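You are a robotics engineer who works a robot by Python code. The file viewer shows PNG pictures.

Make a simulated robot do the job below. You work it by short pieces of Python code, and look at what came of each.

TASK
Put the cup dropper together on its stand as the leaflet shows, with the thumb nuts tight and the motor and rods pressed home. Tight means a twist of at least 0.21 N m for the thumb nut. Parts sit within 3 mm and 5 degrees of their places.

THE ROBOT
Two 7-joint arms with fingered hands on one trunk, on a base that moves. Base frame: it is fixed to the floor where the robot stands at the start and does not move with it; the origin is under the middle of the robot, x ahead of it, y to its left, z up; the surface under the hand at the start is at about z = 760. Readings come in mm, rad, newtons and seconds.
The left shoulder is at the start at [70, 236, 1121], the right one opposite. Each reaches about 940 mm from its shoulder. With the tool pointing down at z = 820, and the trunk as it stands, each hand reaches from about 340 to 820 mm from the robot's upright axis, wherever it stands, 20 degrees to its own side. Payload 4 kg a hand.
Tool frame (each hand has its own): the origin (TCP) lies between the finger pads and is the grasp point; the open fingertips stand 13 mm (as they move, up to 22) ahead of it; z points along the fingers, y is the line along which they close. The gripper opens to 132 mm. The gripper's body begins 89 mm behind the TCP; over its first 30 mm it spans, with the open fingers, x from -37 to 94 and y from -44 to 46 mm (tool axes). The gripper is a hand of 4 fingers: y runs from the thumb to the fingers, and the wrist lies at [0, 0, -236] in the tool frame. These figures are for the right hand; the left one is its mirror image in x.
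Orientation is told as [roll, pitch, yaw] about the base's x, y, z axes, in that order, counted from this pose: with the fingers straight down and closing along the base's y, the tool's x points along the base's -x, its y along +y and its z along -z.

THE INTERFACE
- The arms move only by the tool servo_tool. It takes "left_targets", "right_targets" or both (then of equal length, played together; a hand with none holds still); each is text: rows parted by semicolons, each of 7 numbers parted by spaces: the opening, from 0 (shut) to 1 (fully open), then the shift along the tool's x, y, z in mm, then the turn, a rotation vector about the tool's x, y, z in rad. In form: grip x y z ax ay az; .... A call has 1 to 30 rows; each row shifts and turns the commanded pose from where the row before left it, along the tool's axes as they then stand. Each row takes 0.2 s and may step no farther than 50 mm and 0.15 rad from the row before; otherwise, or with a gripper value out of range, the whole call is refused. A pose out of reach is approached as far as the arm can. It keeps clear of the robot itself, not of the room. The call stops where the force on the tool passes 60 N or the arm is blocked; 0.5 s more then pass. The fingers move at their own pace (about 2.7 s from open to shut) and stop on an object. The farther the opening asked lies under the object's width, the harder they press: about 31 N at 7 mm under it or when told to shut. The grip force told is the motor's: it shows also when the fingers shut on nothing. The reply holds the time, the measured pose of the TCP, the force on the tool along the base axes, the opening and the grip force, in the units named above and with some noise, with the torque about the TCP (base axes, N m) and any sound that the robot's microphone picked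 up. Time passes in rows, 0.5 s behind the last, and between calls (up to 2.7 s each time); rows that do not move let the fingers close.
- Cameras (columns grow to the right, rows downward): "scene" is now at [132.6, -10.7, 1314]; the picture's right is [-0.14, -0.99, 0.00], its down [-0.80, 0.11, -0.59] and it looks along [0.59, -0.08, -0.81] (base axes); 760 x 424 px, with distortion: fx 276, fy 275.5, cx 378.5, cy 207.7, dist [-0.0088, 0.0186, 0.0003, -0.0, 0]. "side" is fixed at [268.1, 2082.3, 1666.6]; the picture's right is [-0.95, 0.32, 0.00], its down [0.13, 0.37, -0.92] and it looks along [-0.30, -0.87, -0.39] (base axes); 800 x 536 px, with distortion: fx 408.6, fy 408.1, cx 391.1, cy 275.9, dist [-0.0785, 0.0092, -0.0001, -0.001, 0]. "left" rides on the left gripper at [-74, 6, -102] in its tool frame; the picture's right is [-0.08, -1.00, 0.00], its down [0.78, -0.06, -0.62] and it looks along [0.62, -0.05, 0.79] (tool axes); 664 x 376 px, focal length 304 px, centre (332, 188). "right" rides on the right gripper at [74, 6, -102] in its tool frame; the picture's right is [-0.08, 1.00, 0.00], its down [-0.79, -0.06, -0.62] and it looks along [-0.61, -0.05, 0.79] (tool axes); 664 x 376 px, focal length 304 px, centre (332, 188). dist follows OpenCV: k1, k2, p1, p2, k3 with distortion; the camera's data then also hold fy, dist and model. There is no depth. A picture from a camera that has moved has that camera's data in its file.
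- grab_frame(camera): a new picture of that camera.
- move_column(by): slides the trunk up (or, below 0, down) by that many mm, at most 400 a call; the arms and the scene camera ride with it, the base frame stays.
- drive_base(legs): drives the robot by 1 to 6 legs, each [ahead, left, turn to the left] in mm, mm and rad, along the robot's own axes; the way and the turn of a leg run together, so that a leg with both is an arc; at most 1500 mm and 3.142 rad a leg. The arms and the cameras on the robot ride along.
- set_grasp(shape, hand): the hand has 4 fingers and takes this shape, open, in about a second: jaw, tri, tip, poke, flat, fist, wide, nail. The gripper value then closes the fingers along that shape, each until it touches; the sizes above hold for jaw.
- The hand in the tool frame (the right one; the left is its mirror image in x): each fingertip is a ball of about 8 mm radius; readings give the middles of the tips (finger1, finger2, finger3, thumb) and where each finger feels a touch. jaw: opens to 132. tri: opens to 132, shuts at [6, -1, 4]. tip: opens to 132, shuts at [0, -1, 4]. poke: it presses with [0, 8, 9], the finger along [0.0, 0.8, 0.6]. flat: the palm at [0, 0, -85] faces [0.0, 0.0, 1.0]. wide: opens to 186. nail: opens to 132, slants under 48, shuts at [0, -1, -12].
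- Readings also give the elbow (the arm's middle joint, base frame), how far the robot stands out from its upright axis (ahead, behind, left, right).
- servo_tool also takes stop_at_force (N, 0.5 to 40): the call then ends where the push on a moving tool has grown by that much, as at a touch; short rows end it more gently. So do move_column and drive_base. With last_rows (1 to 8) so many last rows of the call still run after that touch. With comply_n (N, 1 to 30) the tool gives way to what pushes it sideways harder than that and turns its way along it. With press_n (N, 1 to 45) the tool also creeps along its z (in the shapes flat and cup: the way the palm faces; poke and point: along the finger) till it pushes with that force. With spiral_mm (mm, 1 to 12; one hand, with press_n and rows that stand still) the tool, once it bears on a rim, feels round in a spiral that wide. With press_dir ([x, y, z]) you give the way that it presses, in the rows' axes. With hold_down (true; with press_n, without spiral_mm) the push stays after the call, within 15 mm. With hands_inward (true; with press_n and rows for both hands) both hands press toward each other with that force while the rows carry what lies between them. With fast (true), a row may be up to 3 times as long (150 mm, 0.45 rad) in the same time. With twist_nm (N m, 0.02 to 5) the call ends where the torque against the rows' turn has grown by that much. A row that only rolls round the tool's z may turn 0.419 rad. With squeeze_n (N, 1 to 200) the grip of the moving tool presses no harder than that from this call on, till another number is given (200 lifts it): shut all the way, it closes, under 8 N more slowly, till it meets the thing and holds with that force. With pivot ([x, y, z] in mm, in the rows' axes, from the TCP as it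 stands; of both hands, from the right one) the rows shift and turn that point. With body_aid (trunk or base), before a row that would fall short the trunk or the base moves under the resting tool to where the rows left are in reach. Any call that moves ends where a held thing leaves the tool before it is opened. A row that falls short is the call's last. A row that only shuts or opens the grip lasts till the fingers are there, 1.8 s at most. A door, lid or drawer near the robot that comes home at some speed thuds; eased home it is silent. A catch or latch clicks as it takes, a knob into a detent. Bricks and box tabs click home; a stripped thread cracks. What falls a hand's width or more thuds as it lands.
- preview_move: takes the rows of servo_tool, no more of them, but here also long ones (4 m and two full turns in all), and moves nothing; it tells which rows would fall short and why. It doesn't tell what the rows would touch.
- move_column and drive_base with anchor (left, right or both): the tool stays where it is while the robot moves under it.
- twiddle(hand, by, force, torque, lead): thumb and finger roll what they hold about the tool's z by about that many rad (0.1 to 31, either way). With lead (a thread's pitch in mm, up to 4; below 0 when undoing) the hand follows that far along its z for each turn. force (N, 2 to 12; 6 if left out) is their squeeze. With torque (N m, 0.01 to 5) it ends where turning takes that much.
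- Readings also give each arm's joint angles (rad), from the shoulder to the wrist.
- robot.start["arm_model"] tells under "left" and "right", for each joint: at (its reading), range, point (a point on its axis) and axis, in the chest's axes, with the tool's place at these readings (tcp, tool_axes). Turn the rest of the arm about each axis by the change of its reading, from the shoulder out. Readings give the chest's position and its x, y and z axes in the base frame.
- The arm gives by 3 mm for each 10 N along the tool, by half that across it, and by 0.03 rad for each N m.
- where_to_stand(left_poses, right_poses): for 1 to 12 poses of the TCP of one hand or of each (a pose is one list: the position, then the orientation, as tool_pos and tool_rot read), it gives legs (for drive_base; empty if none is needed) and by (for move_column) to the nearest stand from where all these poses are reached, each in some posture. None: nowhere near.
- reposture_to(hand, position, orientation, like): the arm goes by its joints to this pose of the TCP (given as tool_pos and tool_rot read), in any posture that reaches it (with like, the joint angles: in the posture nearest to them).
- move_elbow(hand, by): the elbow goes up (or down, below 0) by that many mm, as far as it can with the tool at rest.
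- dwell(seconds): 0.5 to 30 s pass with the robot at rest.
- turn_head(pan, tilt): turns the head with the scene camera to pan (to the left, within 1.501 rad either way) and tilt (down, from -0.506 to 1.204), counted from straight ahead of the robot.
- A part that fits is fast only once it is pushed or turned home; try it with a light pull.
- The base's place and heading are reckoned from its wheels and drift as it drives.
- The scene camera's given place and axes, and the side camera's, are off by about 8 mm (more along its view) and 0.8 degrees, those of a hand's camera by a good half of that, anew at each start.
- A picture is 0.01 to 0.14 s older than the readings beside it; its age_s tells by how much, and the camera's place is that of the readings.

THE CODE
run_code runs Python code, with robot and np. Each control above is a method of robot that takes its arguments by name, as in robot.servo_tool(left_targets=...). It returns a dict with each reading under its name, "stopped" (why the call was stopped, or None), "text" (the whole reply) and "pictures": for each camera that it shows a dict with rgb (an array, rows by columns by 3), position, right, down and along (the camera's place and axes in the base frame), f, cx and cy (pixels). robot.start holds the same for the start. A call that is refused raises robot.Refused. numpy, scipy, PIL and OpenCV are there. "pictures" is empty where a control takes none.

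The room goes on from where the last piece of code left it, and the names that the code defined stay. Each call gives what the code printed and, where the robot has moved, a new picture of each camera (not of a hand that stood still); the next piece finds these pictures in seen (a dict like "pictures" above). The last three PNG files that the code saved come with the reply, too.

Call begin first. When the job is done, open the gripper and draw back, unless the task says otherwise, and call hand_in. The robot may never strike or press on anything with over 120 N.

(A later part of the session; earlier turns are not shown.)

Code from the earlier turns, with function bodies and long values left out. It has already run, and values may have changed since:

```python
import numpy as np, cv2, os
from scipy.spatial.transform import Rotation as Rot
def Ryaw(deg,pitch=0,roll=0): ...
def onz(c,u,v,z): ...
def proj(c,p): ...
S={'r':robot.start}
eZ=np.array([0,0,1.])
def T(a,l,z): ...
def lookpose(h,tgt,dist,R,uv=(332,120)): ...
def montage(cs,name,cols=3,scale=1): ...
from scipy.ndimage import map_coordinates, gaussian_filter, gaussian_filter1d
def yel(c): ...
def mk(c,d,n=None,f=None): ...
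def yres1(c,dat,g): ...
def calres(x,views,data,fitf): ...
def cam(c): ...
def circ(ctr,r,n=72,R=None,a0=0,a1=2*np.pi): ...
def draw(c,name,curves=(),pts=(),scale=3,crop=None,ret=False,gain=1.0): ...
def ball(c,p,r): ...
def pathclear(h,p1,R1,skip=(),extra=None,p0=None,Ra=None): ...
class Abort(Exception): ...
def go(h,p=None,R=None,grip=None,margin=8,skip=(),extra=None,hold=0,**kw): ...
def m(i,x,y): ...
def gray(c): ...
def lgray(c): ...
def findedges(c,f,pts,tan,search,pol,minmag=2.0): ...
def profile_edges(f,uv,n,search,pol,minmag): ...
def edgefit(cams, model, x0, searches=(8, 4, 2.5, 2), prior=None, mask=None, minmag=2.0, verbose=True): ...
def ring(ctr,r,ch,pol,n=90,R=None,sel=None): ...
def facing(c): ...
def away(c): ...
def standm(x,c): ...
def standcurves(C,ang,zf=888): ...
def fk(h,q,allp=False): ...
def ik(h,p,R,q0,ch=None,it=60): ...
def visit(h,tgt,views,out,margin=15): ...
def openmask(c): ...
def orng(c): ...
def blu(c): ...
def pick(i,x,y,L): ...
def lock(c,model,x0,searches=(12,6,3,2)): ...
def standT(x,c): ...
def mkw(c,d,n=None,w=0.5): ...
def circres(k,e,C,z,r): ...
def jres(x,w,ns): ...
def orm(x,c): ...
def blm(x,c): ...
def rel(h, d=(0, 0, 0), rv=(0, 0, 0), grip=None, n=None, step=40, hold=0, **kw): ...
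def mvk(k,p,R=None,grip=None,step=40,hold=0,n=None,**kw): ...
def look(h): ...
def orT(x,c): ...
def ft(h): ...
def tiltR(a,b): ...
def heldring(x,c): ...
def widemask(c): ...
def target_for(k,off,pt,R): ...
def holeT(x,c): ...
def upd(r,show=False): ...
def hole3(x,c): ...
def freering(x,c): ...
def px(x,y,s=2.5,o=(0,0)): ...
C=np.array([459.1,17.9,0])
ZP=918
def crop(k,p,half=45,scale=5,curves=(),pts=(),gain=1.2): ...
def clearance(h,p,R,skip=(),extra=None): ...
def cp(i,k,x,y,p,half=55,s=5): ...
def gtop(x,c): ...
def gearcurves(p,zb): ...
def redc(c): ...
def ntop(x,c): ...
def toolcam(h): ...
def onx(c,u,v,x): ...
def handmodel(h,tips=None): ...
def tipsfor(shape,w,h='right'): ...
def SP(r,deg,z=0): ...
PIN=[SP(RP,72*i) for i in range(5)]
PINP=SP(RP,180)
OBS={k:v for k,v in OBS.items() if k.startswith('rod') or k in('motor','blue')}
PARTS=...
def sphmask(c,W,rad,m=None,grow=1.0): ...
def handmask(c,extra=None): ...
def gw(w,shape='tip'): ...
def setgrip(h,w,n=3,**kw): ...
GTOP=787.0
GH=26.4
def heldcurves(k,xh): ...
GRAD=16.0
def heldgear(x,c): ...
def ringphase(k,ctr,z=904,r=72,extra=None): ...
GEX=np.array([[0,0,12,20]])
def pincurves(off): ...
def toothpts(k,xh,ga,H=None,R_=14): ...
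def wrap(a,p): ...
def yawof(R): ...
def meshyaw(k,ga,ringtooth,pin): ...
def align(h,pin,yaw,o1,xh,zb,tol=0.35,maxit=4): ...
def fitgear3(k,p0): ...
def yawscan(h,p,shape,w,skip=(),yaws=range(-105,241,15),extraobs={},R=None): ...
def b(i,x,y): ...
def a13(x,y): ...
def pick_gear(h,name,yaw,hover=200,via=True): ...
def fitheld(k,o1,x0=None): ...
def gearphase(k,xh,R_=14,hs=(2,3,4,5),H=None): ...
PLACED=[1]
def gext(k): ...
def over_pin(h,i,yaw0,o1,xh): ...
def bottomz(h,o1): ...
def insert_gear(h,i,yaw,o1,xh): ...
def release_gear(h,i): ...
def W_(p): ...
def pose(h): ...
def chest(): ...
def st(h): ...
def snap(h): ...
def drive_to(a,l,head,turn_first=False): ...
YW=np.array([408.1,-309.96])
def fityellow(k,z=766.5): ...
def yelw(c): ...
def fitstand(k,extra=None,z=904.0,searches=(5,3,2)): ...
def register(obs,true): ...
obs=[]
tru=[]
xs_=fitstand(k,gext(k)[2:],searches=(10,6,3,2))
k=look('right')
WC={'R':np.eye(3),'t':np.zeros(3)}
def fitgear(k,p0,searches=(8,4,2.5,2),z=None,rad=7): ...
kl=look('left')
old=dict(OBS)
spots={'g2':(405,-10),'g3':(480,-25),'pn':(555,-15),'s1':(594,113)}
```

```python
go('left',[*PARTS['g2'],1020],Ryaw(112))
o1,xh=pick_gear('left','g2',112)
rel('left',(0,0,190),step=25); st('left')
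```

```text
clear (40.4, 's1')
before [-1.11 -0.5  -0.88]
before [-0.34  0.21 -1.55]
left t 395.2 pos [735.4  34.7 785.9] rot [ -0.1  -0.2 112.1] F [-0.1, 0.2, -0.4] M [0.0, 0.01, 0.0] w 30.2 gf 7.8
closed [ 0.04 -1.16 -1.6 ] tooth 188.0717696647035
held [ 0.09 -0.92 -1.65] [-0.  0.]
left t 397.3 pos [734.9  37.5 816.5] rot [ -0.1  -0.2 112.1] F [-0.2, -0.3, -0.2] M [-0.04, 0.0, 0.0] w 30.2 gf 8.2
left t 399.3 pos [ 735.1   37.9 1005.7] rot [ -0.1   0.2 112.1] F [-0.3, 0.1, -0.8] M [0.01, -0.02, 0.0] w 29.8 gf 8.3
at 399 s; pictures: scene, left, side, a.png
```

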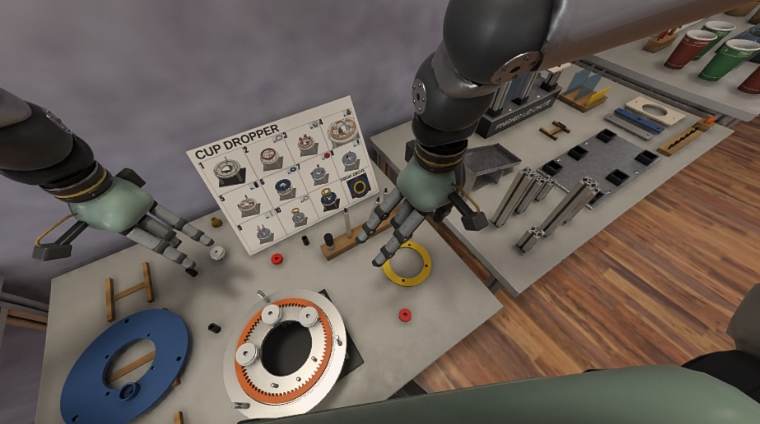

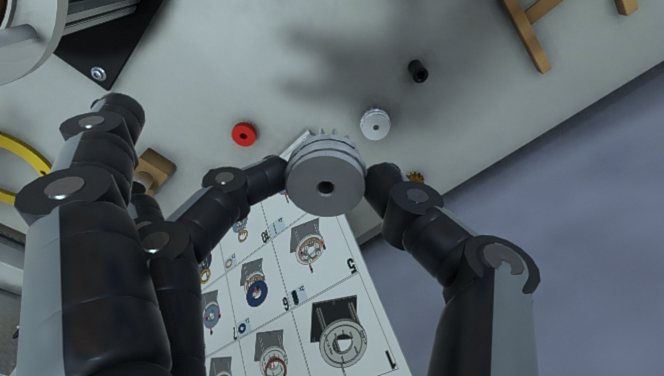

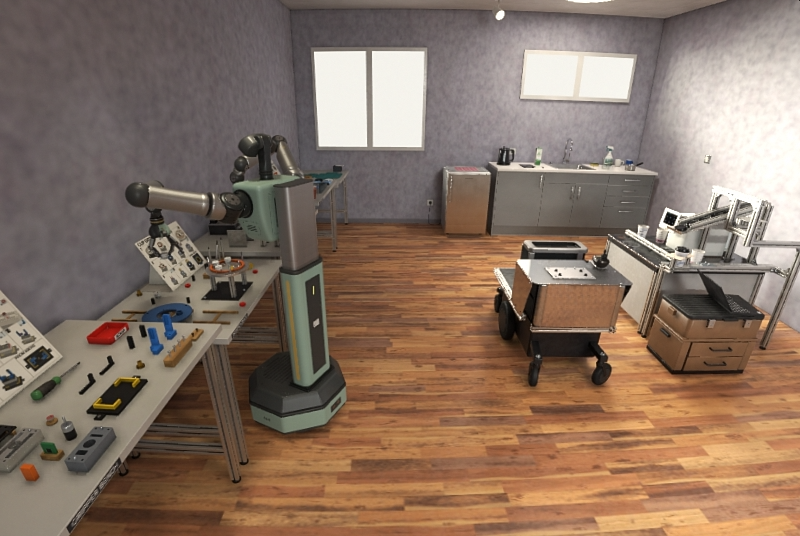

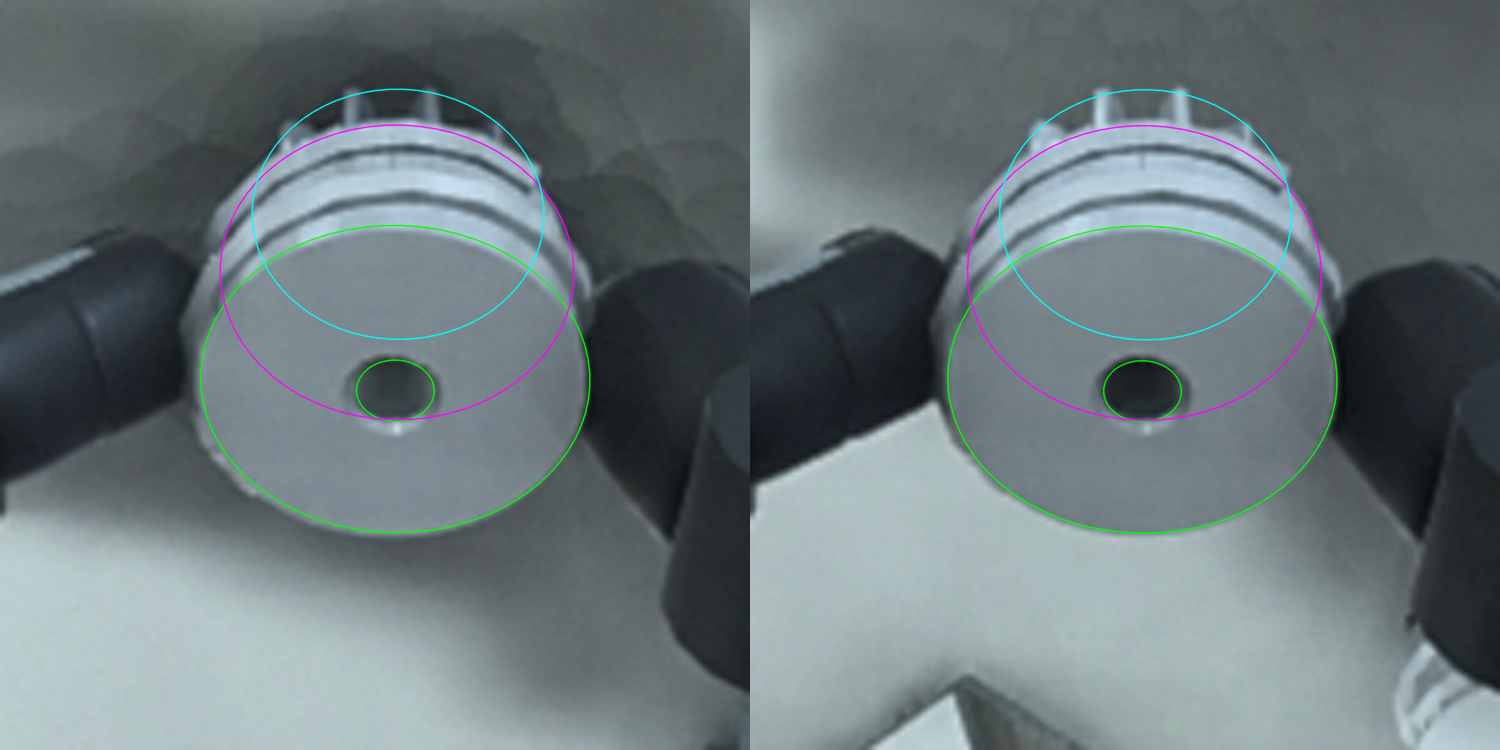

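```python
def reg_stand(k,extra):
    xs_=fitstand(k,extra,searches=(10,6,3,2)); d=np.array([C[0]-xs_[0],C[1]-xs_[1],0]); print('drift',d,'dz',xs_[2]); WC['t']=WC['t']+d
r=upd(robot.drive_base(legs=[[-170,0,0]])); print(r['robot x, y, heading']); st('left')
print(yawscan('left',PIN[3]+920*eZ,'tip',46,('pin3','stand','ring'),yaws=range(0,200,10)))
print(yawscan('left',PIN[2]+920*eZ,'tip',46,('pin2','stand','ring'),yaws=range(0,200,10)))
go('left',PIN[3]+1000*eZ,Ryaw(90),extra=GEX,hold=1); k=look('left'); reg_stand(k,gext(k))
k,xh,ga,ph=over_pin('left',3,90,o1,xh); yaw=meshyaw(k,ga,ph,PIN[3]); print(yaw)
```

```text
[57.2, 215.6, -0.777]
left t 400.6 pos [ 611.2  162.4 1007. ] rot [ -0.2   0.3 112.1] F [-1.3, 0.8, -0.1] M [-0.04, -0.04, 0.04] w 29.8 gf 8.2
0:0(post2) 10:8 20:15 30:14 40:11 50:9 60:10 70:12 80:16 90:21 100:26 110:24 120:18 130:10 140:2(post2) 150:-5(post2) 160:-9(post2) 170:-6(post2) 180:1(post2) 190:9
0:1(post1) 10:9 20:17 30:24 40:27 50:21 60:16 70:12 80:10 90:9 100:10 110:13 120:16 130:8 140:0(pin3) 150:-6(post1) 160:-9(post1) 170:-6(post1) 180:-3(pin4) 190:0(pin4)
  n/med [(50, 0.07)]
drift [-1.86 -1.87  0.  ] dz -0.04487202146668301
  n/med [(45, 0.08)]
held [ 0.42 -0.32 -1.65] tooth 164.2035489772294 45.902075220357396 stand [458.88  17.53   0.1 ] ring phase -1.3676314744706177 0.18734382621551468
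88.99768907992437
at 406 s; pictures: scene, right, left, side, b.png
```

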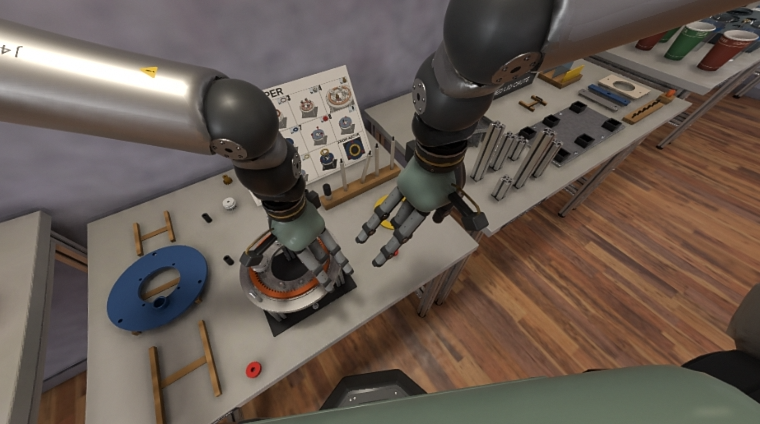

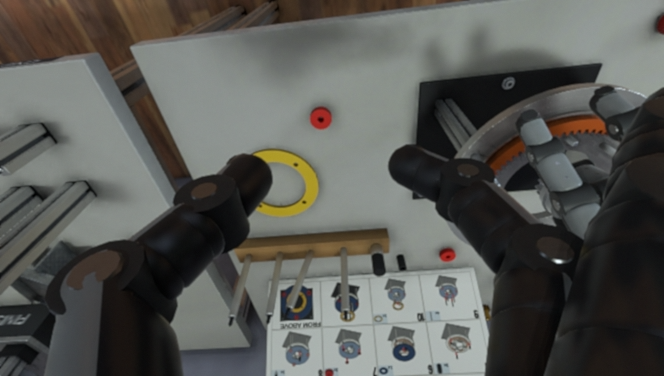

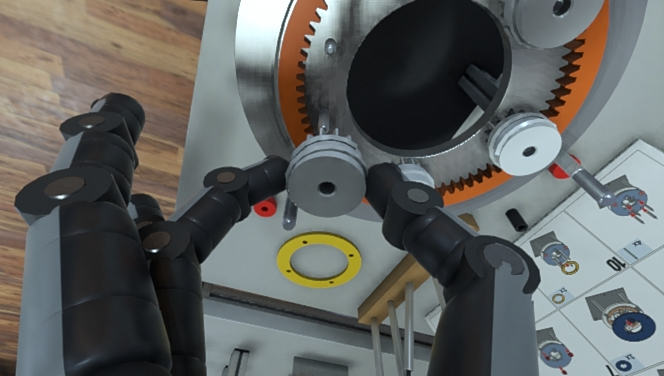

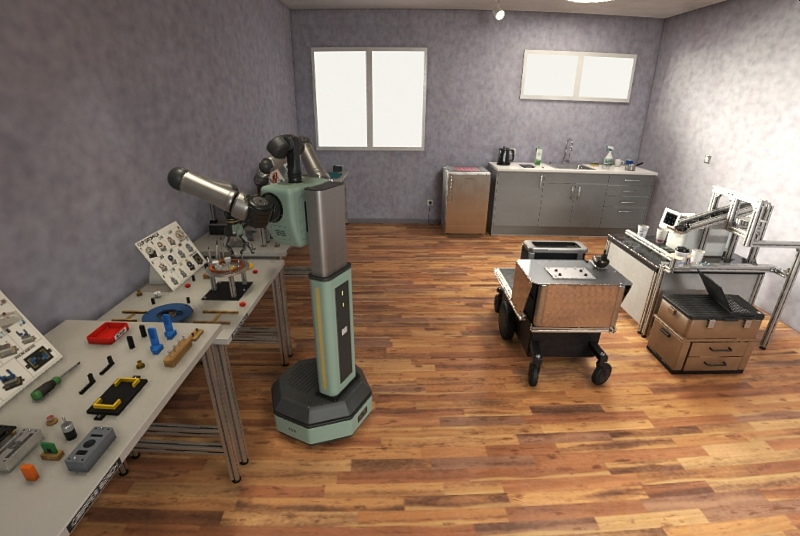

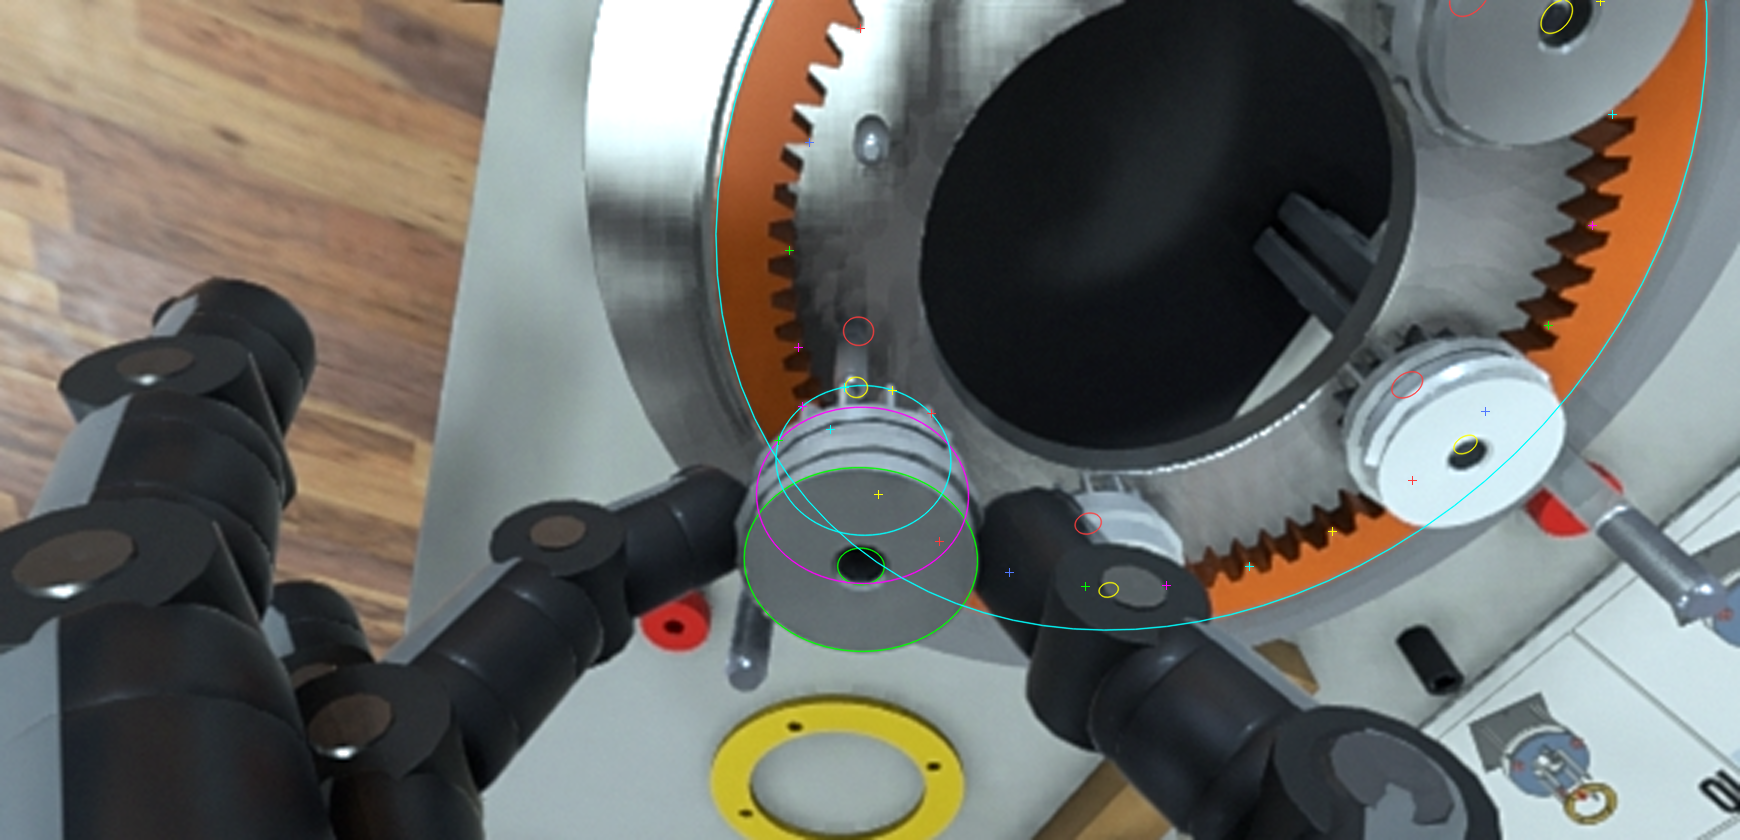

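```python
go('right',pose('right')[0]+[-70,-60,10],Ryaw(-45))
zb=insert_gear('left',3,yaw,o1,xh)
if zb<897.5: release_gear('left',3)
```

```text
n/med [(45, 0.1)]
 err [ -0.92   1.52 -20.58] rot [ 0.13  0.09 -0.64] held [ 0.42 -0.3  -1.65] [0. 0.] off [-0.28 -0.08  0.14]
  n/med [(43, 0.06)]
 err [-0.79  0.   -0.18] rot [ 0.13  0.07 -0.14] held [ 0.24 -0.3  -1.61] [0. 0.] off [-0.2  -0.19 -0.02]
  n/med [(44, 0.09)]
 err [ 0.07 -0.59  0.49] rot [ 0.09  0.11 -0.17] held [ 0.22 -0.37 -1.61] [0. 0.] off [-0.28  0.54  0.32]
  n/med [(43, 0.08)]
 err [-0.16  0.52  0.17] rot [-0.37 -0.25 -0.17] held [ 0.31 -0.39 -1.63] [0. 0.] off [-0.19 -0.1   0.03]
STOPPED: stopped in row 4 (left hand): the force on the tool changed by as much as was asked; the commanded pose now li
left t 412.6 pos [399.4   1.  942.3] rot [ 0.3 -0.4 89.1] F [-0.9, -0.1, -0.2] M [0.01, 0.06, 0.01] w 29.6 gf 7.5
bottom 917.4938640168536
at 413 s; pictures: scene, right, left, side
```

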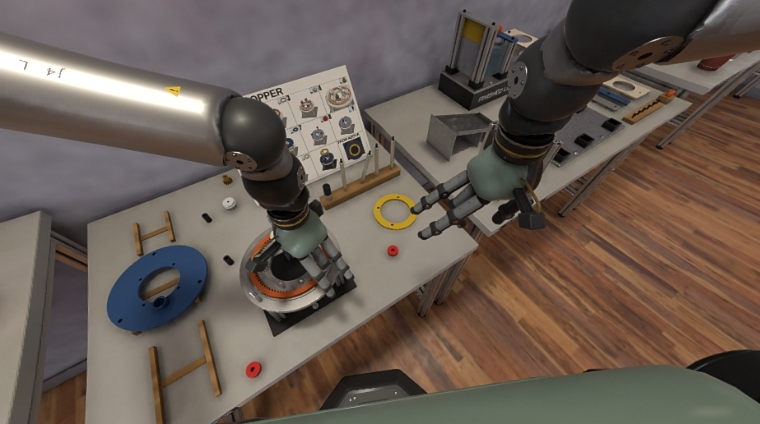

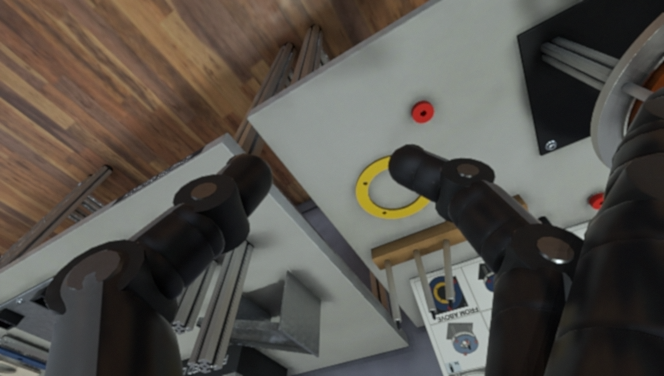

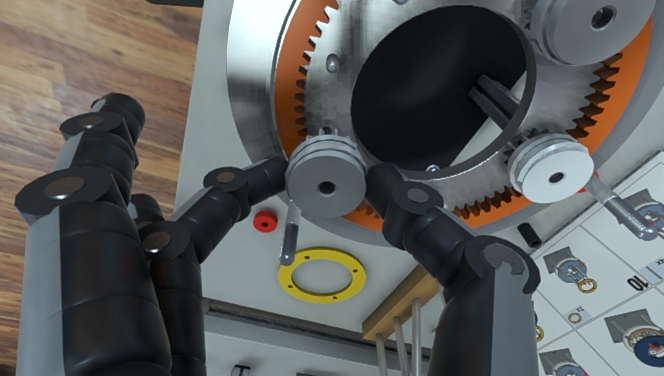

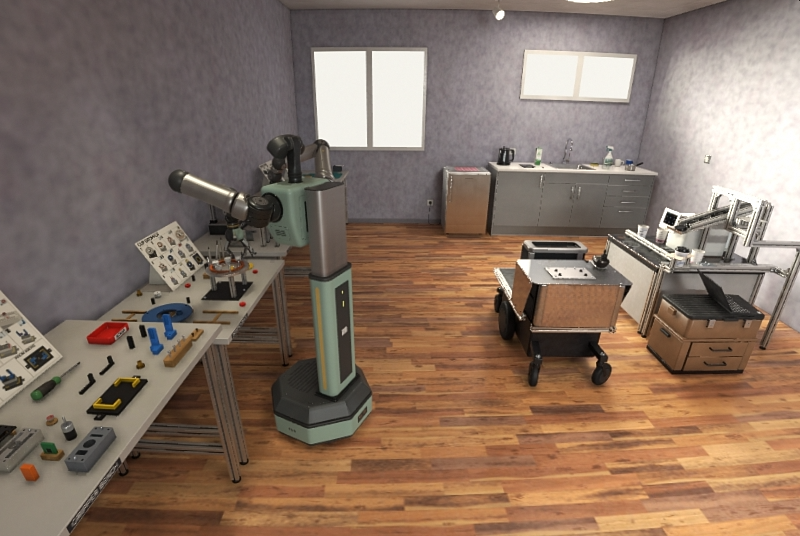

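```python
k=look('left'); xh=fitheld(k,o1,[*xh[:3],0,0]); xs_=fitstand(k,gext(k)); off=np.array([xs_[0]-C[0],xs_[1]-C[1],xs_[2]])
b_=k['p']+k['R']@(xh[:3]+[0,0,GH]); print('pin-bottom',PIN[3]+off+ZP*eZ-b_,xh[:3])
draw(k,'a.png',heldcurves(k,xh)+pincurves(off)+[(circ(PINP+off+905*eZ,2),3),(circ(PINP+off+894*eZ,3),4),(circ(C+off+894*eZ,46),5)],scale=5,gain=1.3,crop=(230,0,560,240))
```

```text
n/med [(42, 0.08)]
pin-bottom [-0.29  0.09 -0.27] [ 0.2  -0.33 -1.63]
at 413 s; pictures: scene, side, a.png
```

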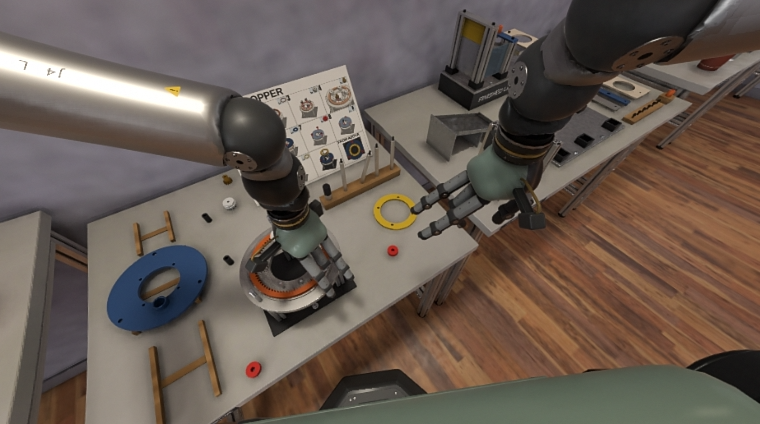

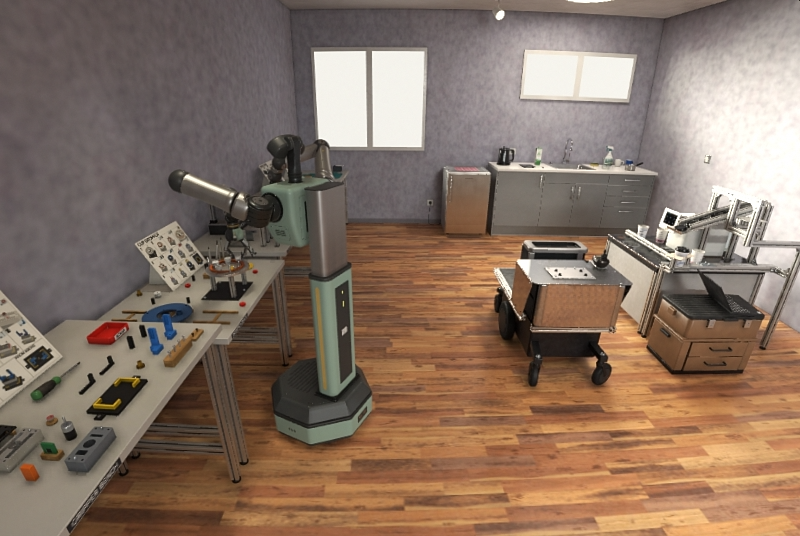

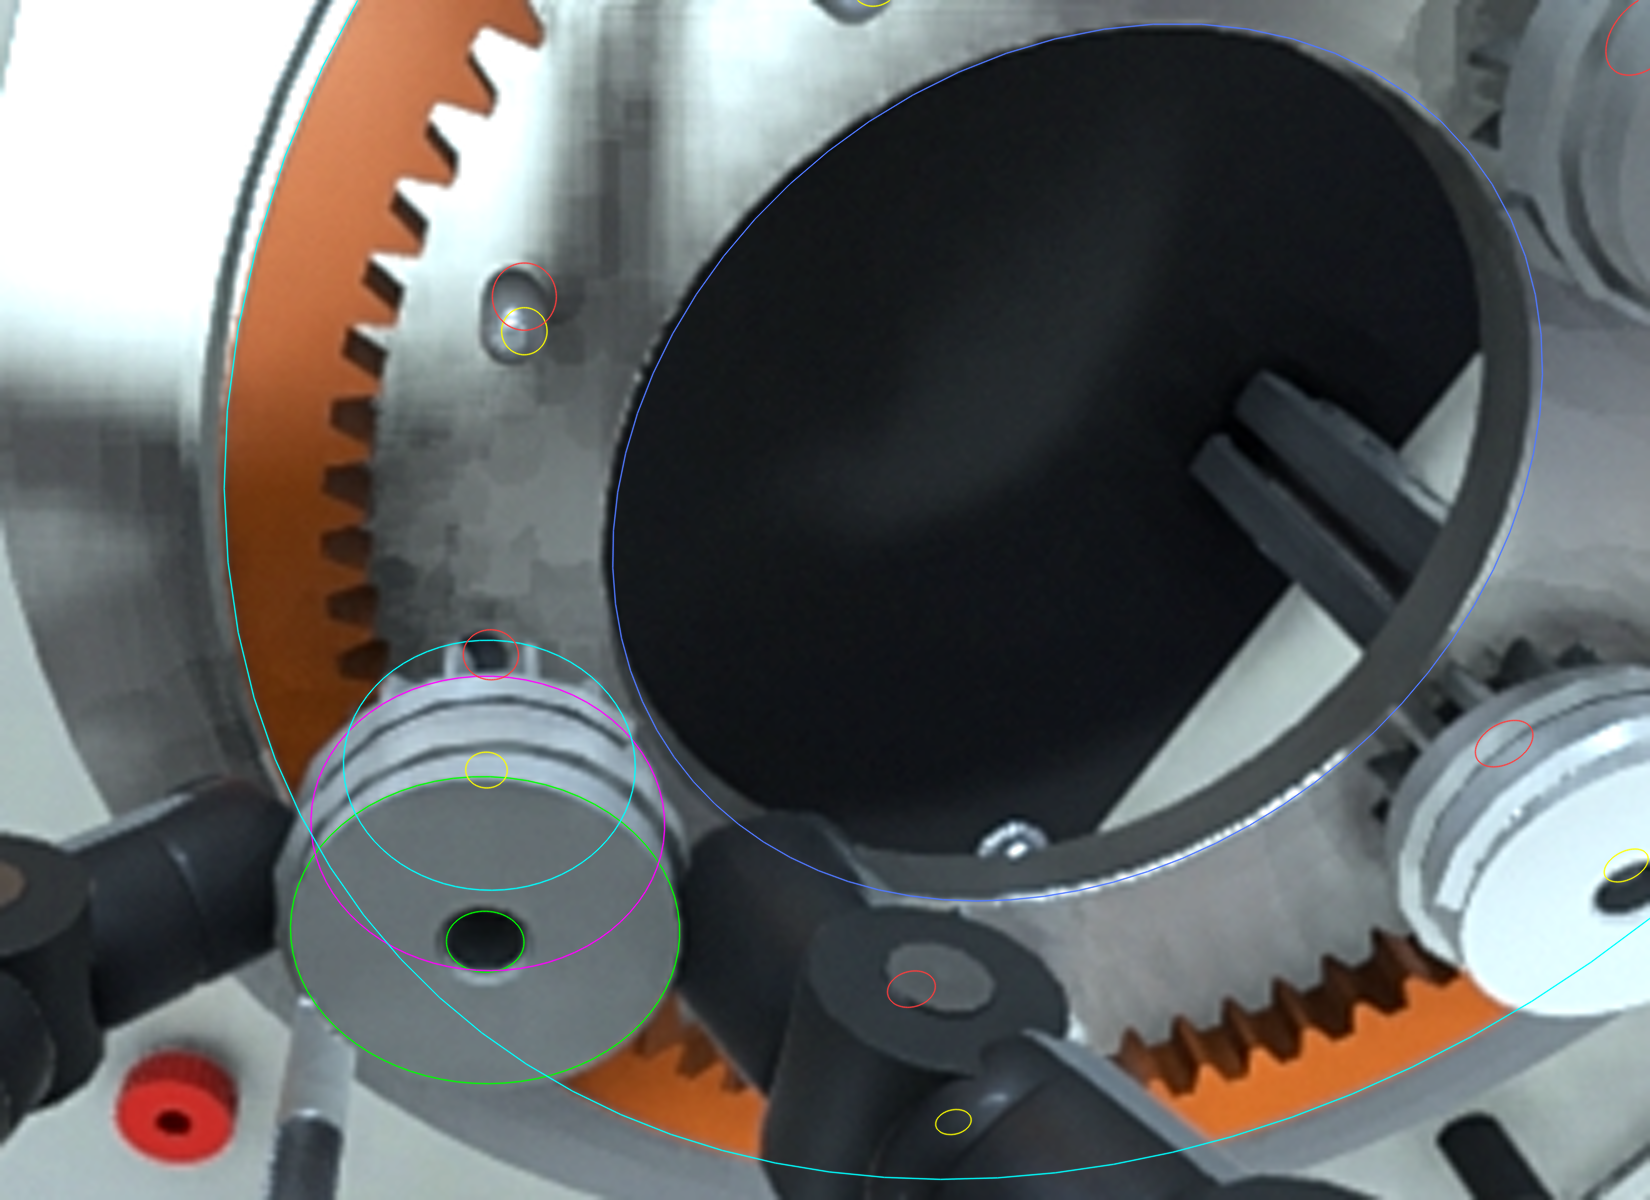

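```python
def fitplate(k,extra=None,searches=(5,3,2),verbose=False):
    def mdl(x,c):
        P_=np.array([x[0],x[1],x[2]])
        return [ring(P_+894*eZ,46,lgray,1,n=140,sel=lambda p,o:((c['position']-p)*o).sum(1)>-8),ring(P_+(894-x[3])*eZ,46,lgray,0,n=100,sel=lambda p,o:((c['position']-p)*o).sum(1)<-25),ring(P_+894*eZ,108.1,lgray,0,n=140,sel=away(c))]
    return edgefit([k],mdl,[C[0],C[1],0,8],searches,mask=lambda c:handmask(c,extra),prior=lambda x:[x[2]/0.5,(x[3]-8)/0.3],minmag=2.5,verbose=verbose)
xp=fitplate(k,gext(k),verbose=True); print(xp,xs_)
fitring=fitstand
def fitstand(k,extra=None,z=None,searches=(5,3,2)): return fitplate(k,extra,searches)[:3]
def align(h,pin,yaw,o1,xh,zb,tol=0.35,maxit=5):
    for it in range(maxit):
        k=look(h); xh=fitheld(k,o1,[*xh[:3],0,0]); xs_=fitstand(k,gext(k)); off=np.array([xs_[0]-C[0],xs_[1]-C[1],xs_[2]])
        ob=xh[:3]+tiltR(xh[3],xh[4])@[0,0,GH]; b=k['p']+k['R']@ob; e=pin+off+zb*eZ-b; Rt=Ryaw(yaw)
        er=np.degrees(Rot.from_matrix(Rt@k['R'].T).as_rotvec()); print(' err',e,'rot',er,'held',xh[:3],'off',off)
        if np.linalg.norm(e[:2])<tol and abs(e[2])<1.5 and abs(er[2])<1: break
        if it<maxit-1:
            if np.linalg.norm(e)<3 and abs(er[2])<1: rel(h,e*[0.8,0.8,0.5],n=1,hold=2)
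            else: mvk(k,pin+off+zb*eZ-Rt@ob,Rt,hold=2,step=10)
    return k,xh
off=np.array([xp[0]-C[0],xp[1]-C[1],xp[2]])
draw(k,'b.png',heldcurves(k,xh)+pincurves(off)+[(circ(PINP+off+905*eZ,2),3),(circ(PINP+off+894*eZ,3),4),(circ(C+off+894*eZ,46),5),(circ(C+off+886*eZ,46),5),(circ(C+off+894*eZ,108.1),5)],scale=3.5,gain=1.3,crop=(200,0,660,260))
rel('left',(0,0,3),n=1,hold=1)
zb=insert_gear('left',3,yaw,o1,xh)
if zb<897.5: release_gear('left',3)
```

```text
n/med [(127, 0.19)]
[456.95  17.74  -1.16   0.3 ] [457.79  17.97  -0.73]
 err [-1.88  1.04 -0.82] rot [-0.38 -0.29 -0.21] held [ 0.38 -0.72 -1.62] off [-1.89 -0.53 -0.32]
 err [-0.31 -0.21 -0.16] rot [-0.42 -0.29 -0.14] held [ 0.47 -0.73 -1.63] off [-0.79 -0.29 -0.26]
 err [-0.32 -0.2  -0.14] rot [-0.42 -0.29 -0.14] held [ 0.48 -0.74 -1.63] off [-0.79 -0.24 -0.25]
 err [-0.11  0.17 -0.43] rot [-0.42 -0.29 -0.14] held [ 0.45 -0.75 -1.63] off [-0.87 -0.2  -0.24]
STOPPED: stopped in row 11 (left hand): the force on the tool changed by as much as was asked; the commanded pose now l
left t 420.6 pos [397.5   1.6 927.2] rot [ 0.3 -0.4 89.1] F [-0.8, -0.6, 1.2] M [-0.01, -0.01, 0.02] w 30.9 gf 7.6
bottom 902.3938640168537
left t 424.9 pos [399.3   0.8 923.7] rot [ 0.  -0.3 89. ] F [-2.2, -1.4, 0.4] M [0.0, 0.0, 0.01] w 30.0 gf 8.0
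after twist 898.9002384442409
left t 426.2 pos [400.    1.  919.8] rot [-0.1 -0.3 89.1] F [-1.3, -1.6, 0.8] M [-0.01, 0.04, 0.0] w 30.0 gf 8.0
pressed 895.0014075695758
ring phase -0.9461727287111376
at 430 s; pictures: scene, left, side, b.png, a.png
```

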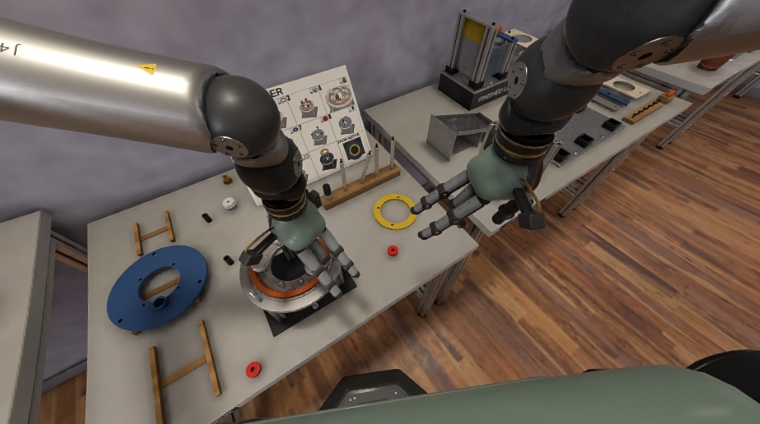

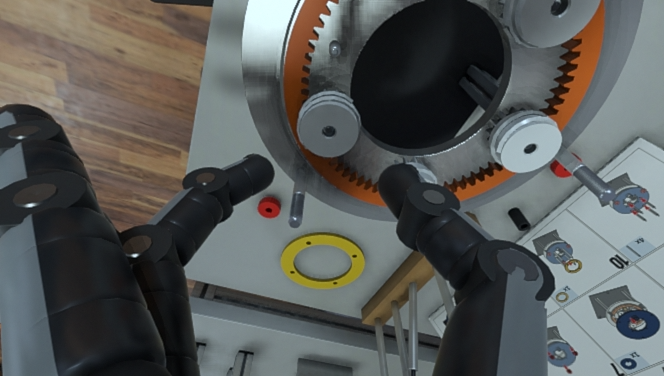

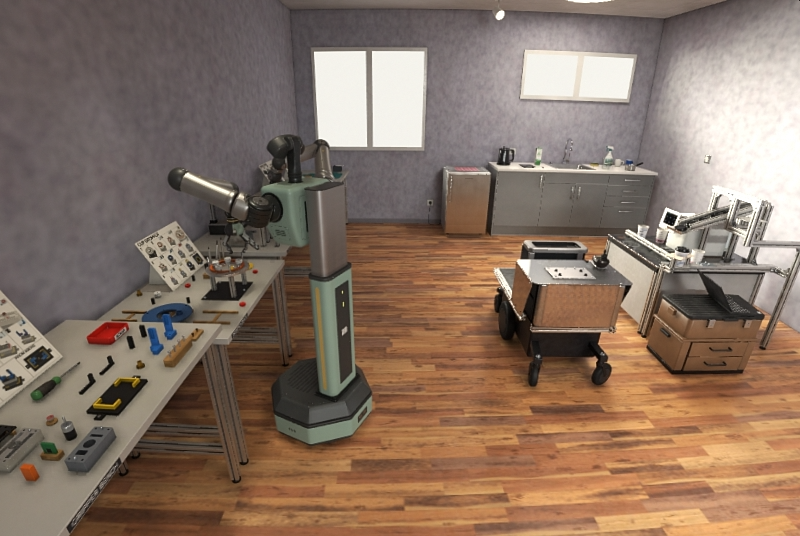

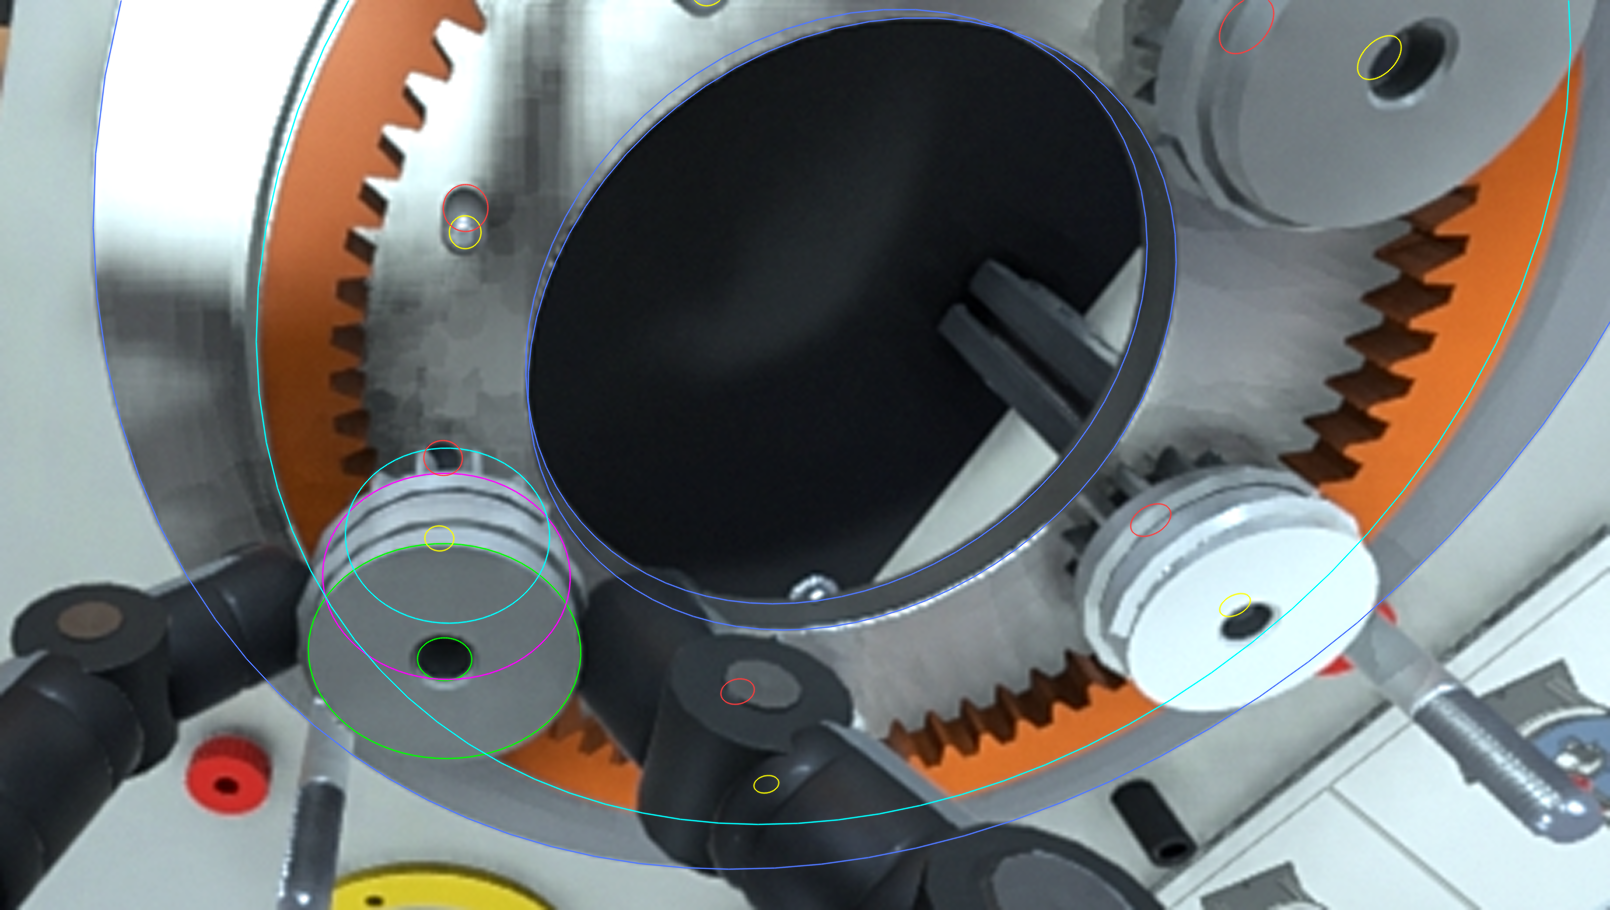

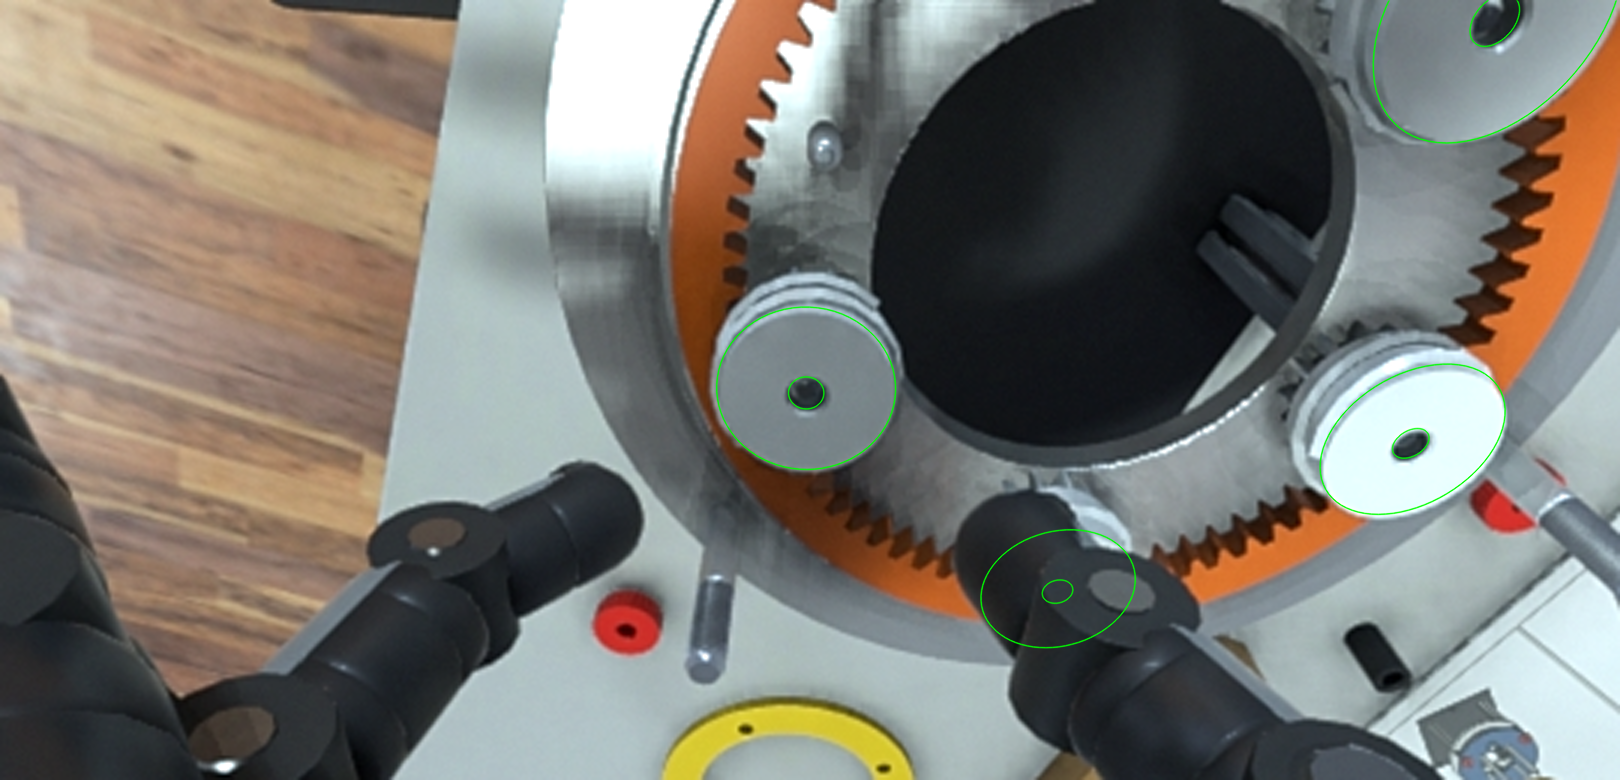

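```python
def stiff(v,n=30): return np.repeat(np.array(v,float)/np.sqrt(n),n)
def fitplate(k,extra=None,searches=(5,3,2),verbose=False):
    def mdl(x,c):
        P_=np.array([x[0],x[1],x[2]])
        return [ring(P_+894*eZ,46,lgray,1,n=140,sel=lambda p,o:((c['position']-p)*o).sum(1)>-5),ring(P_+886*eZ,46,lgray,0,n=100,sel=lambda p,o:((c['position']-p)*o).sum(1)<-40),ring(P_+894*eZ,108.1,lgray,0,n=140,sel=away(c))]
    return edgefit([k],mdl,[C[0],C[1],0],searches,mask=lambda c:handmask(c,extra),prior=lambda x:stiff([x[2]/0.4]),minmag=2.5,verbose=verbose)
print(fitplate(k,gext(k),verbose=True))
go('left',PIN[3]+1010*eZ,Ryaw(90)); go('left',[570,160,1020],Ryaw(90))
r=upd(robot.drive_base(legs=[[170,0,0]])); print(r['robot x, y, heading']); st('left')
print(yawscan('left',[*PARTS['g3'],785.5],'tip',52,('g3','table'),yaws=range(20,120,5)))
print(ik('left',np.array([*PARTS['g3'],785.5]),Ryaw(75),S['r']['left_joint angles']))
```

```text
n/med [(125, 0.29)]
[456.75  17.56  -1.47]
[180.5, 100.6, -0.778]
left t 434.3 pos [ 693.4   42.6 1019.5] rot [-0.2  0.1 89.9] F [-0.5, 0.1, -1.1] M [0.02, 0.03, 0.0] w 44.3 gf 0.0
20:1(s1) 25:7 30:14 35:20 40:20 45:20 50:20 55:20 60:20 65:20 70:20 75:20 80:20 85:20 90:20 95:14 100:8 105:3(leaf) 110:-1(leaf) 115:-7(leaf)
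(array([ 1.52,  0.9 , -1.97,  1.5 , -1.13,  0.  , -0.45]), np.float64(2.1336824937277894e-15), array([1.44, 1.3 , 0.6 , 1.02, 0.33, 2.01, 2.55]))
at 434 s; pictures: scene, right, left, side
```

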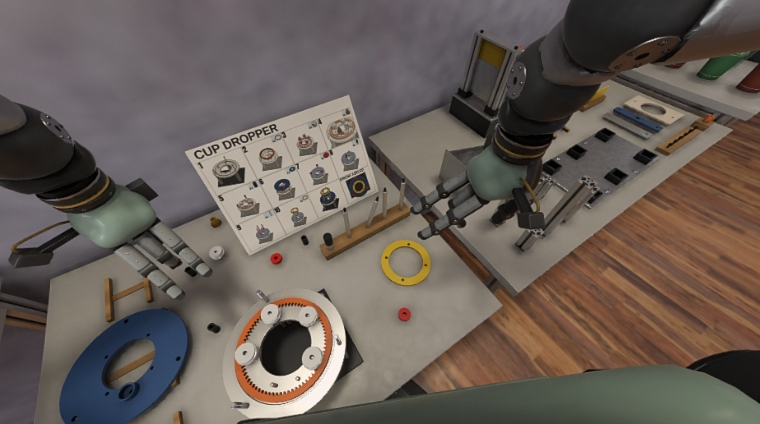

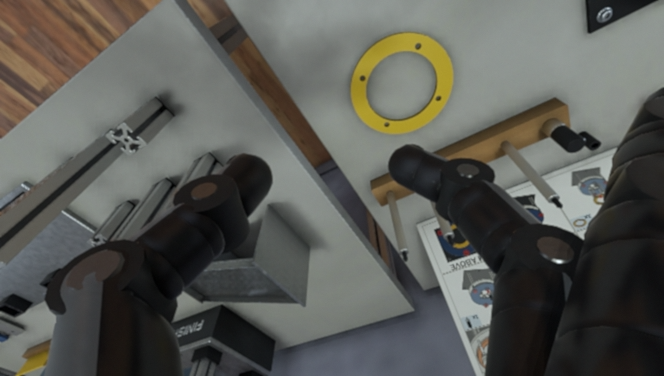

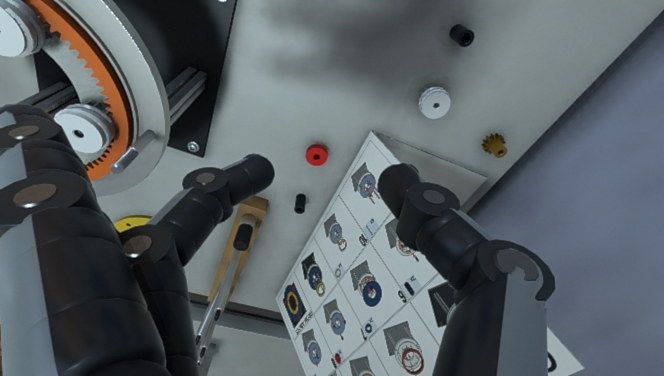

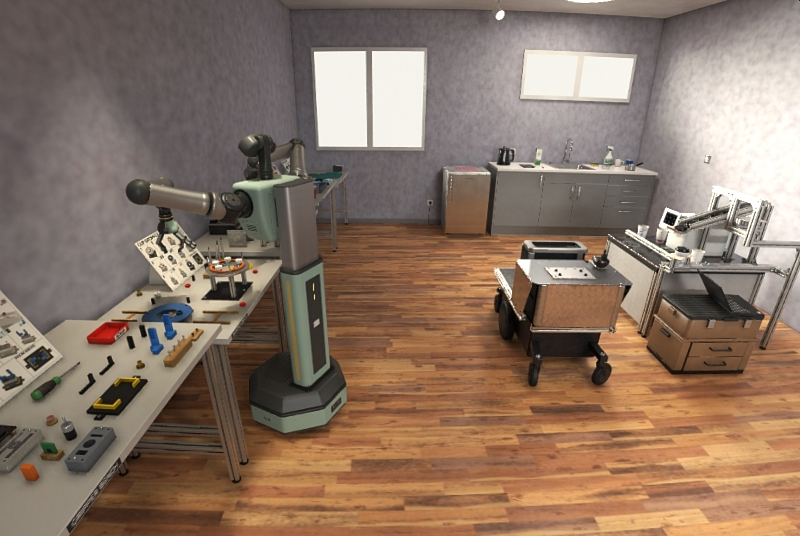

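```python
k=look('left'); g=fitgear(k,PARTS['g3']); d=np.array([*(PARTS['g3']-g[:2]),0]); print('drift',d); WC['t']=WC['t']+d
PV=[]
for p,R in [(T(800,330,900),Ryaw(110)),(T(850,335,865),Ryaw(75,12)),(T(770,330,870),Ryaw(130,10))]:
    try: go('left',p,R,hold=2); PV.append(look('left'))
    except Abort as e: print(e)
PN=np.array([*PARTS['pn'],778])
montage([crop(k,PN,40,6,gain=1.4) for k in PV]+[crop(k,[*PARTS['s1'],775],40,6,gain=1.8) for k in PV],'b.png',len(PV))
go('left',T(770,290,930),Ryaw(80))
o1,xh=pick_gear('left','g3',70,hover=120)
rel('left',(0,0,80),step=25); go('left',[700,50,1020],Ryaw(70),extra=GEX)
```

```text
drift [ 1.02 -2.2   0.  ]
clear (20.6, 'leaf')
before [ 0.96  0.36 -1.03]
left t 453.4 pos [820.9 -15.1 786.3] rot [ 0.2  0.2 70.3] F [0.0, -0.3, 0.9] M [-0.03, 0.03, 0.02] w 32.4 gf 8.0
closed [ 1.87 -0.22 -1.13] tooth 177.32839434414316
held [ 1.83 -0.17 -1.16] [0. 0.]
left t 455.6 pos [820.4 -12.9 815.6] rot [ 0.2  0.2 70.3] F [-0.4, 0.6, -0.2] M [0.04, -0.02, 0.02] w 32.4 gf 8.0
at 458 s; pictures: scene, left, side, b.png, a.png
```

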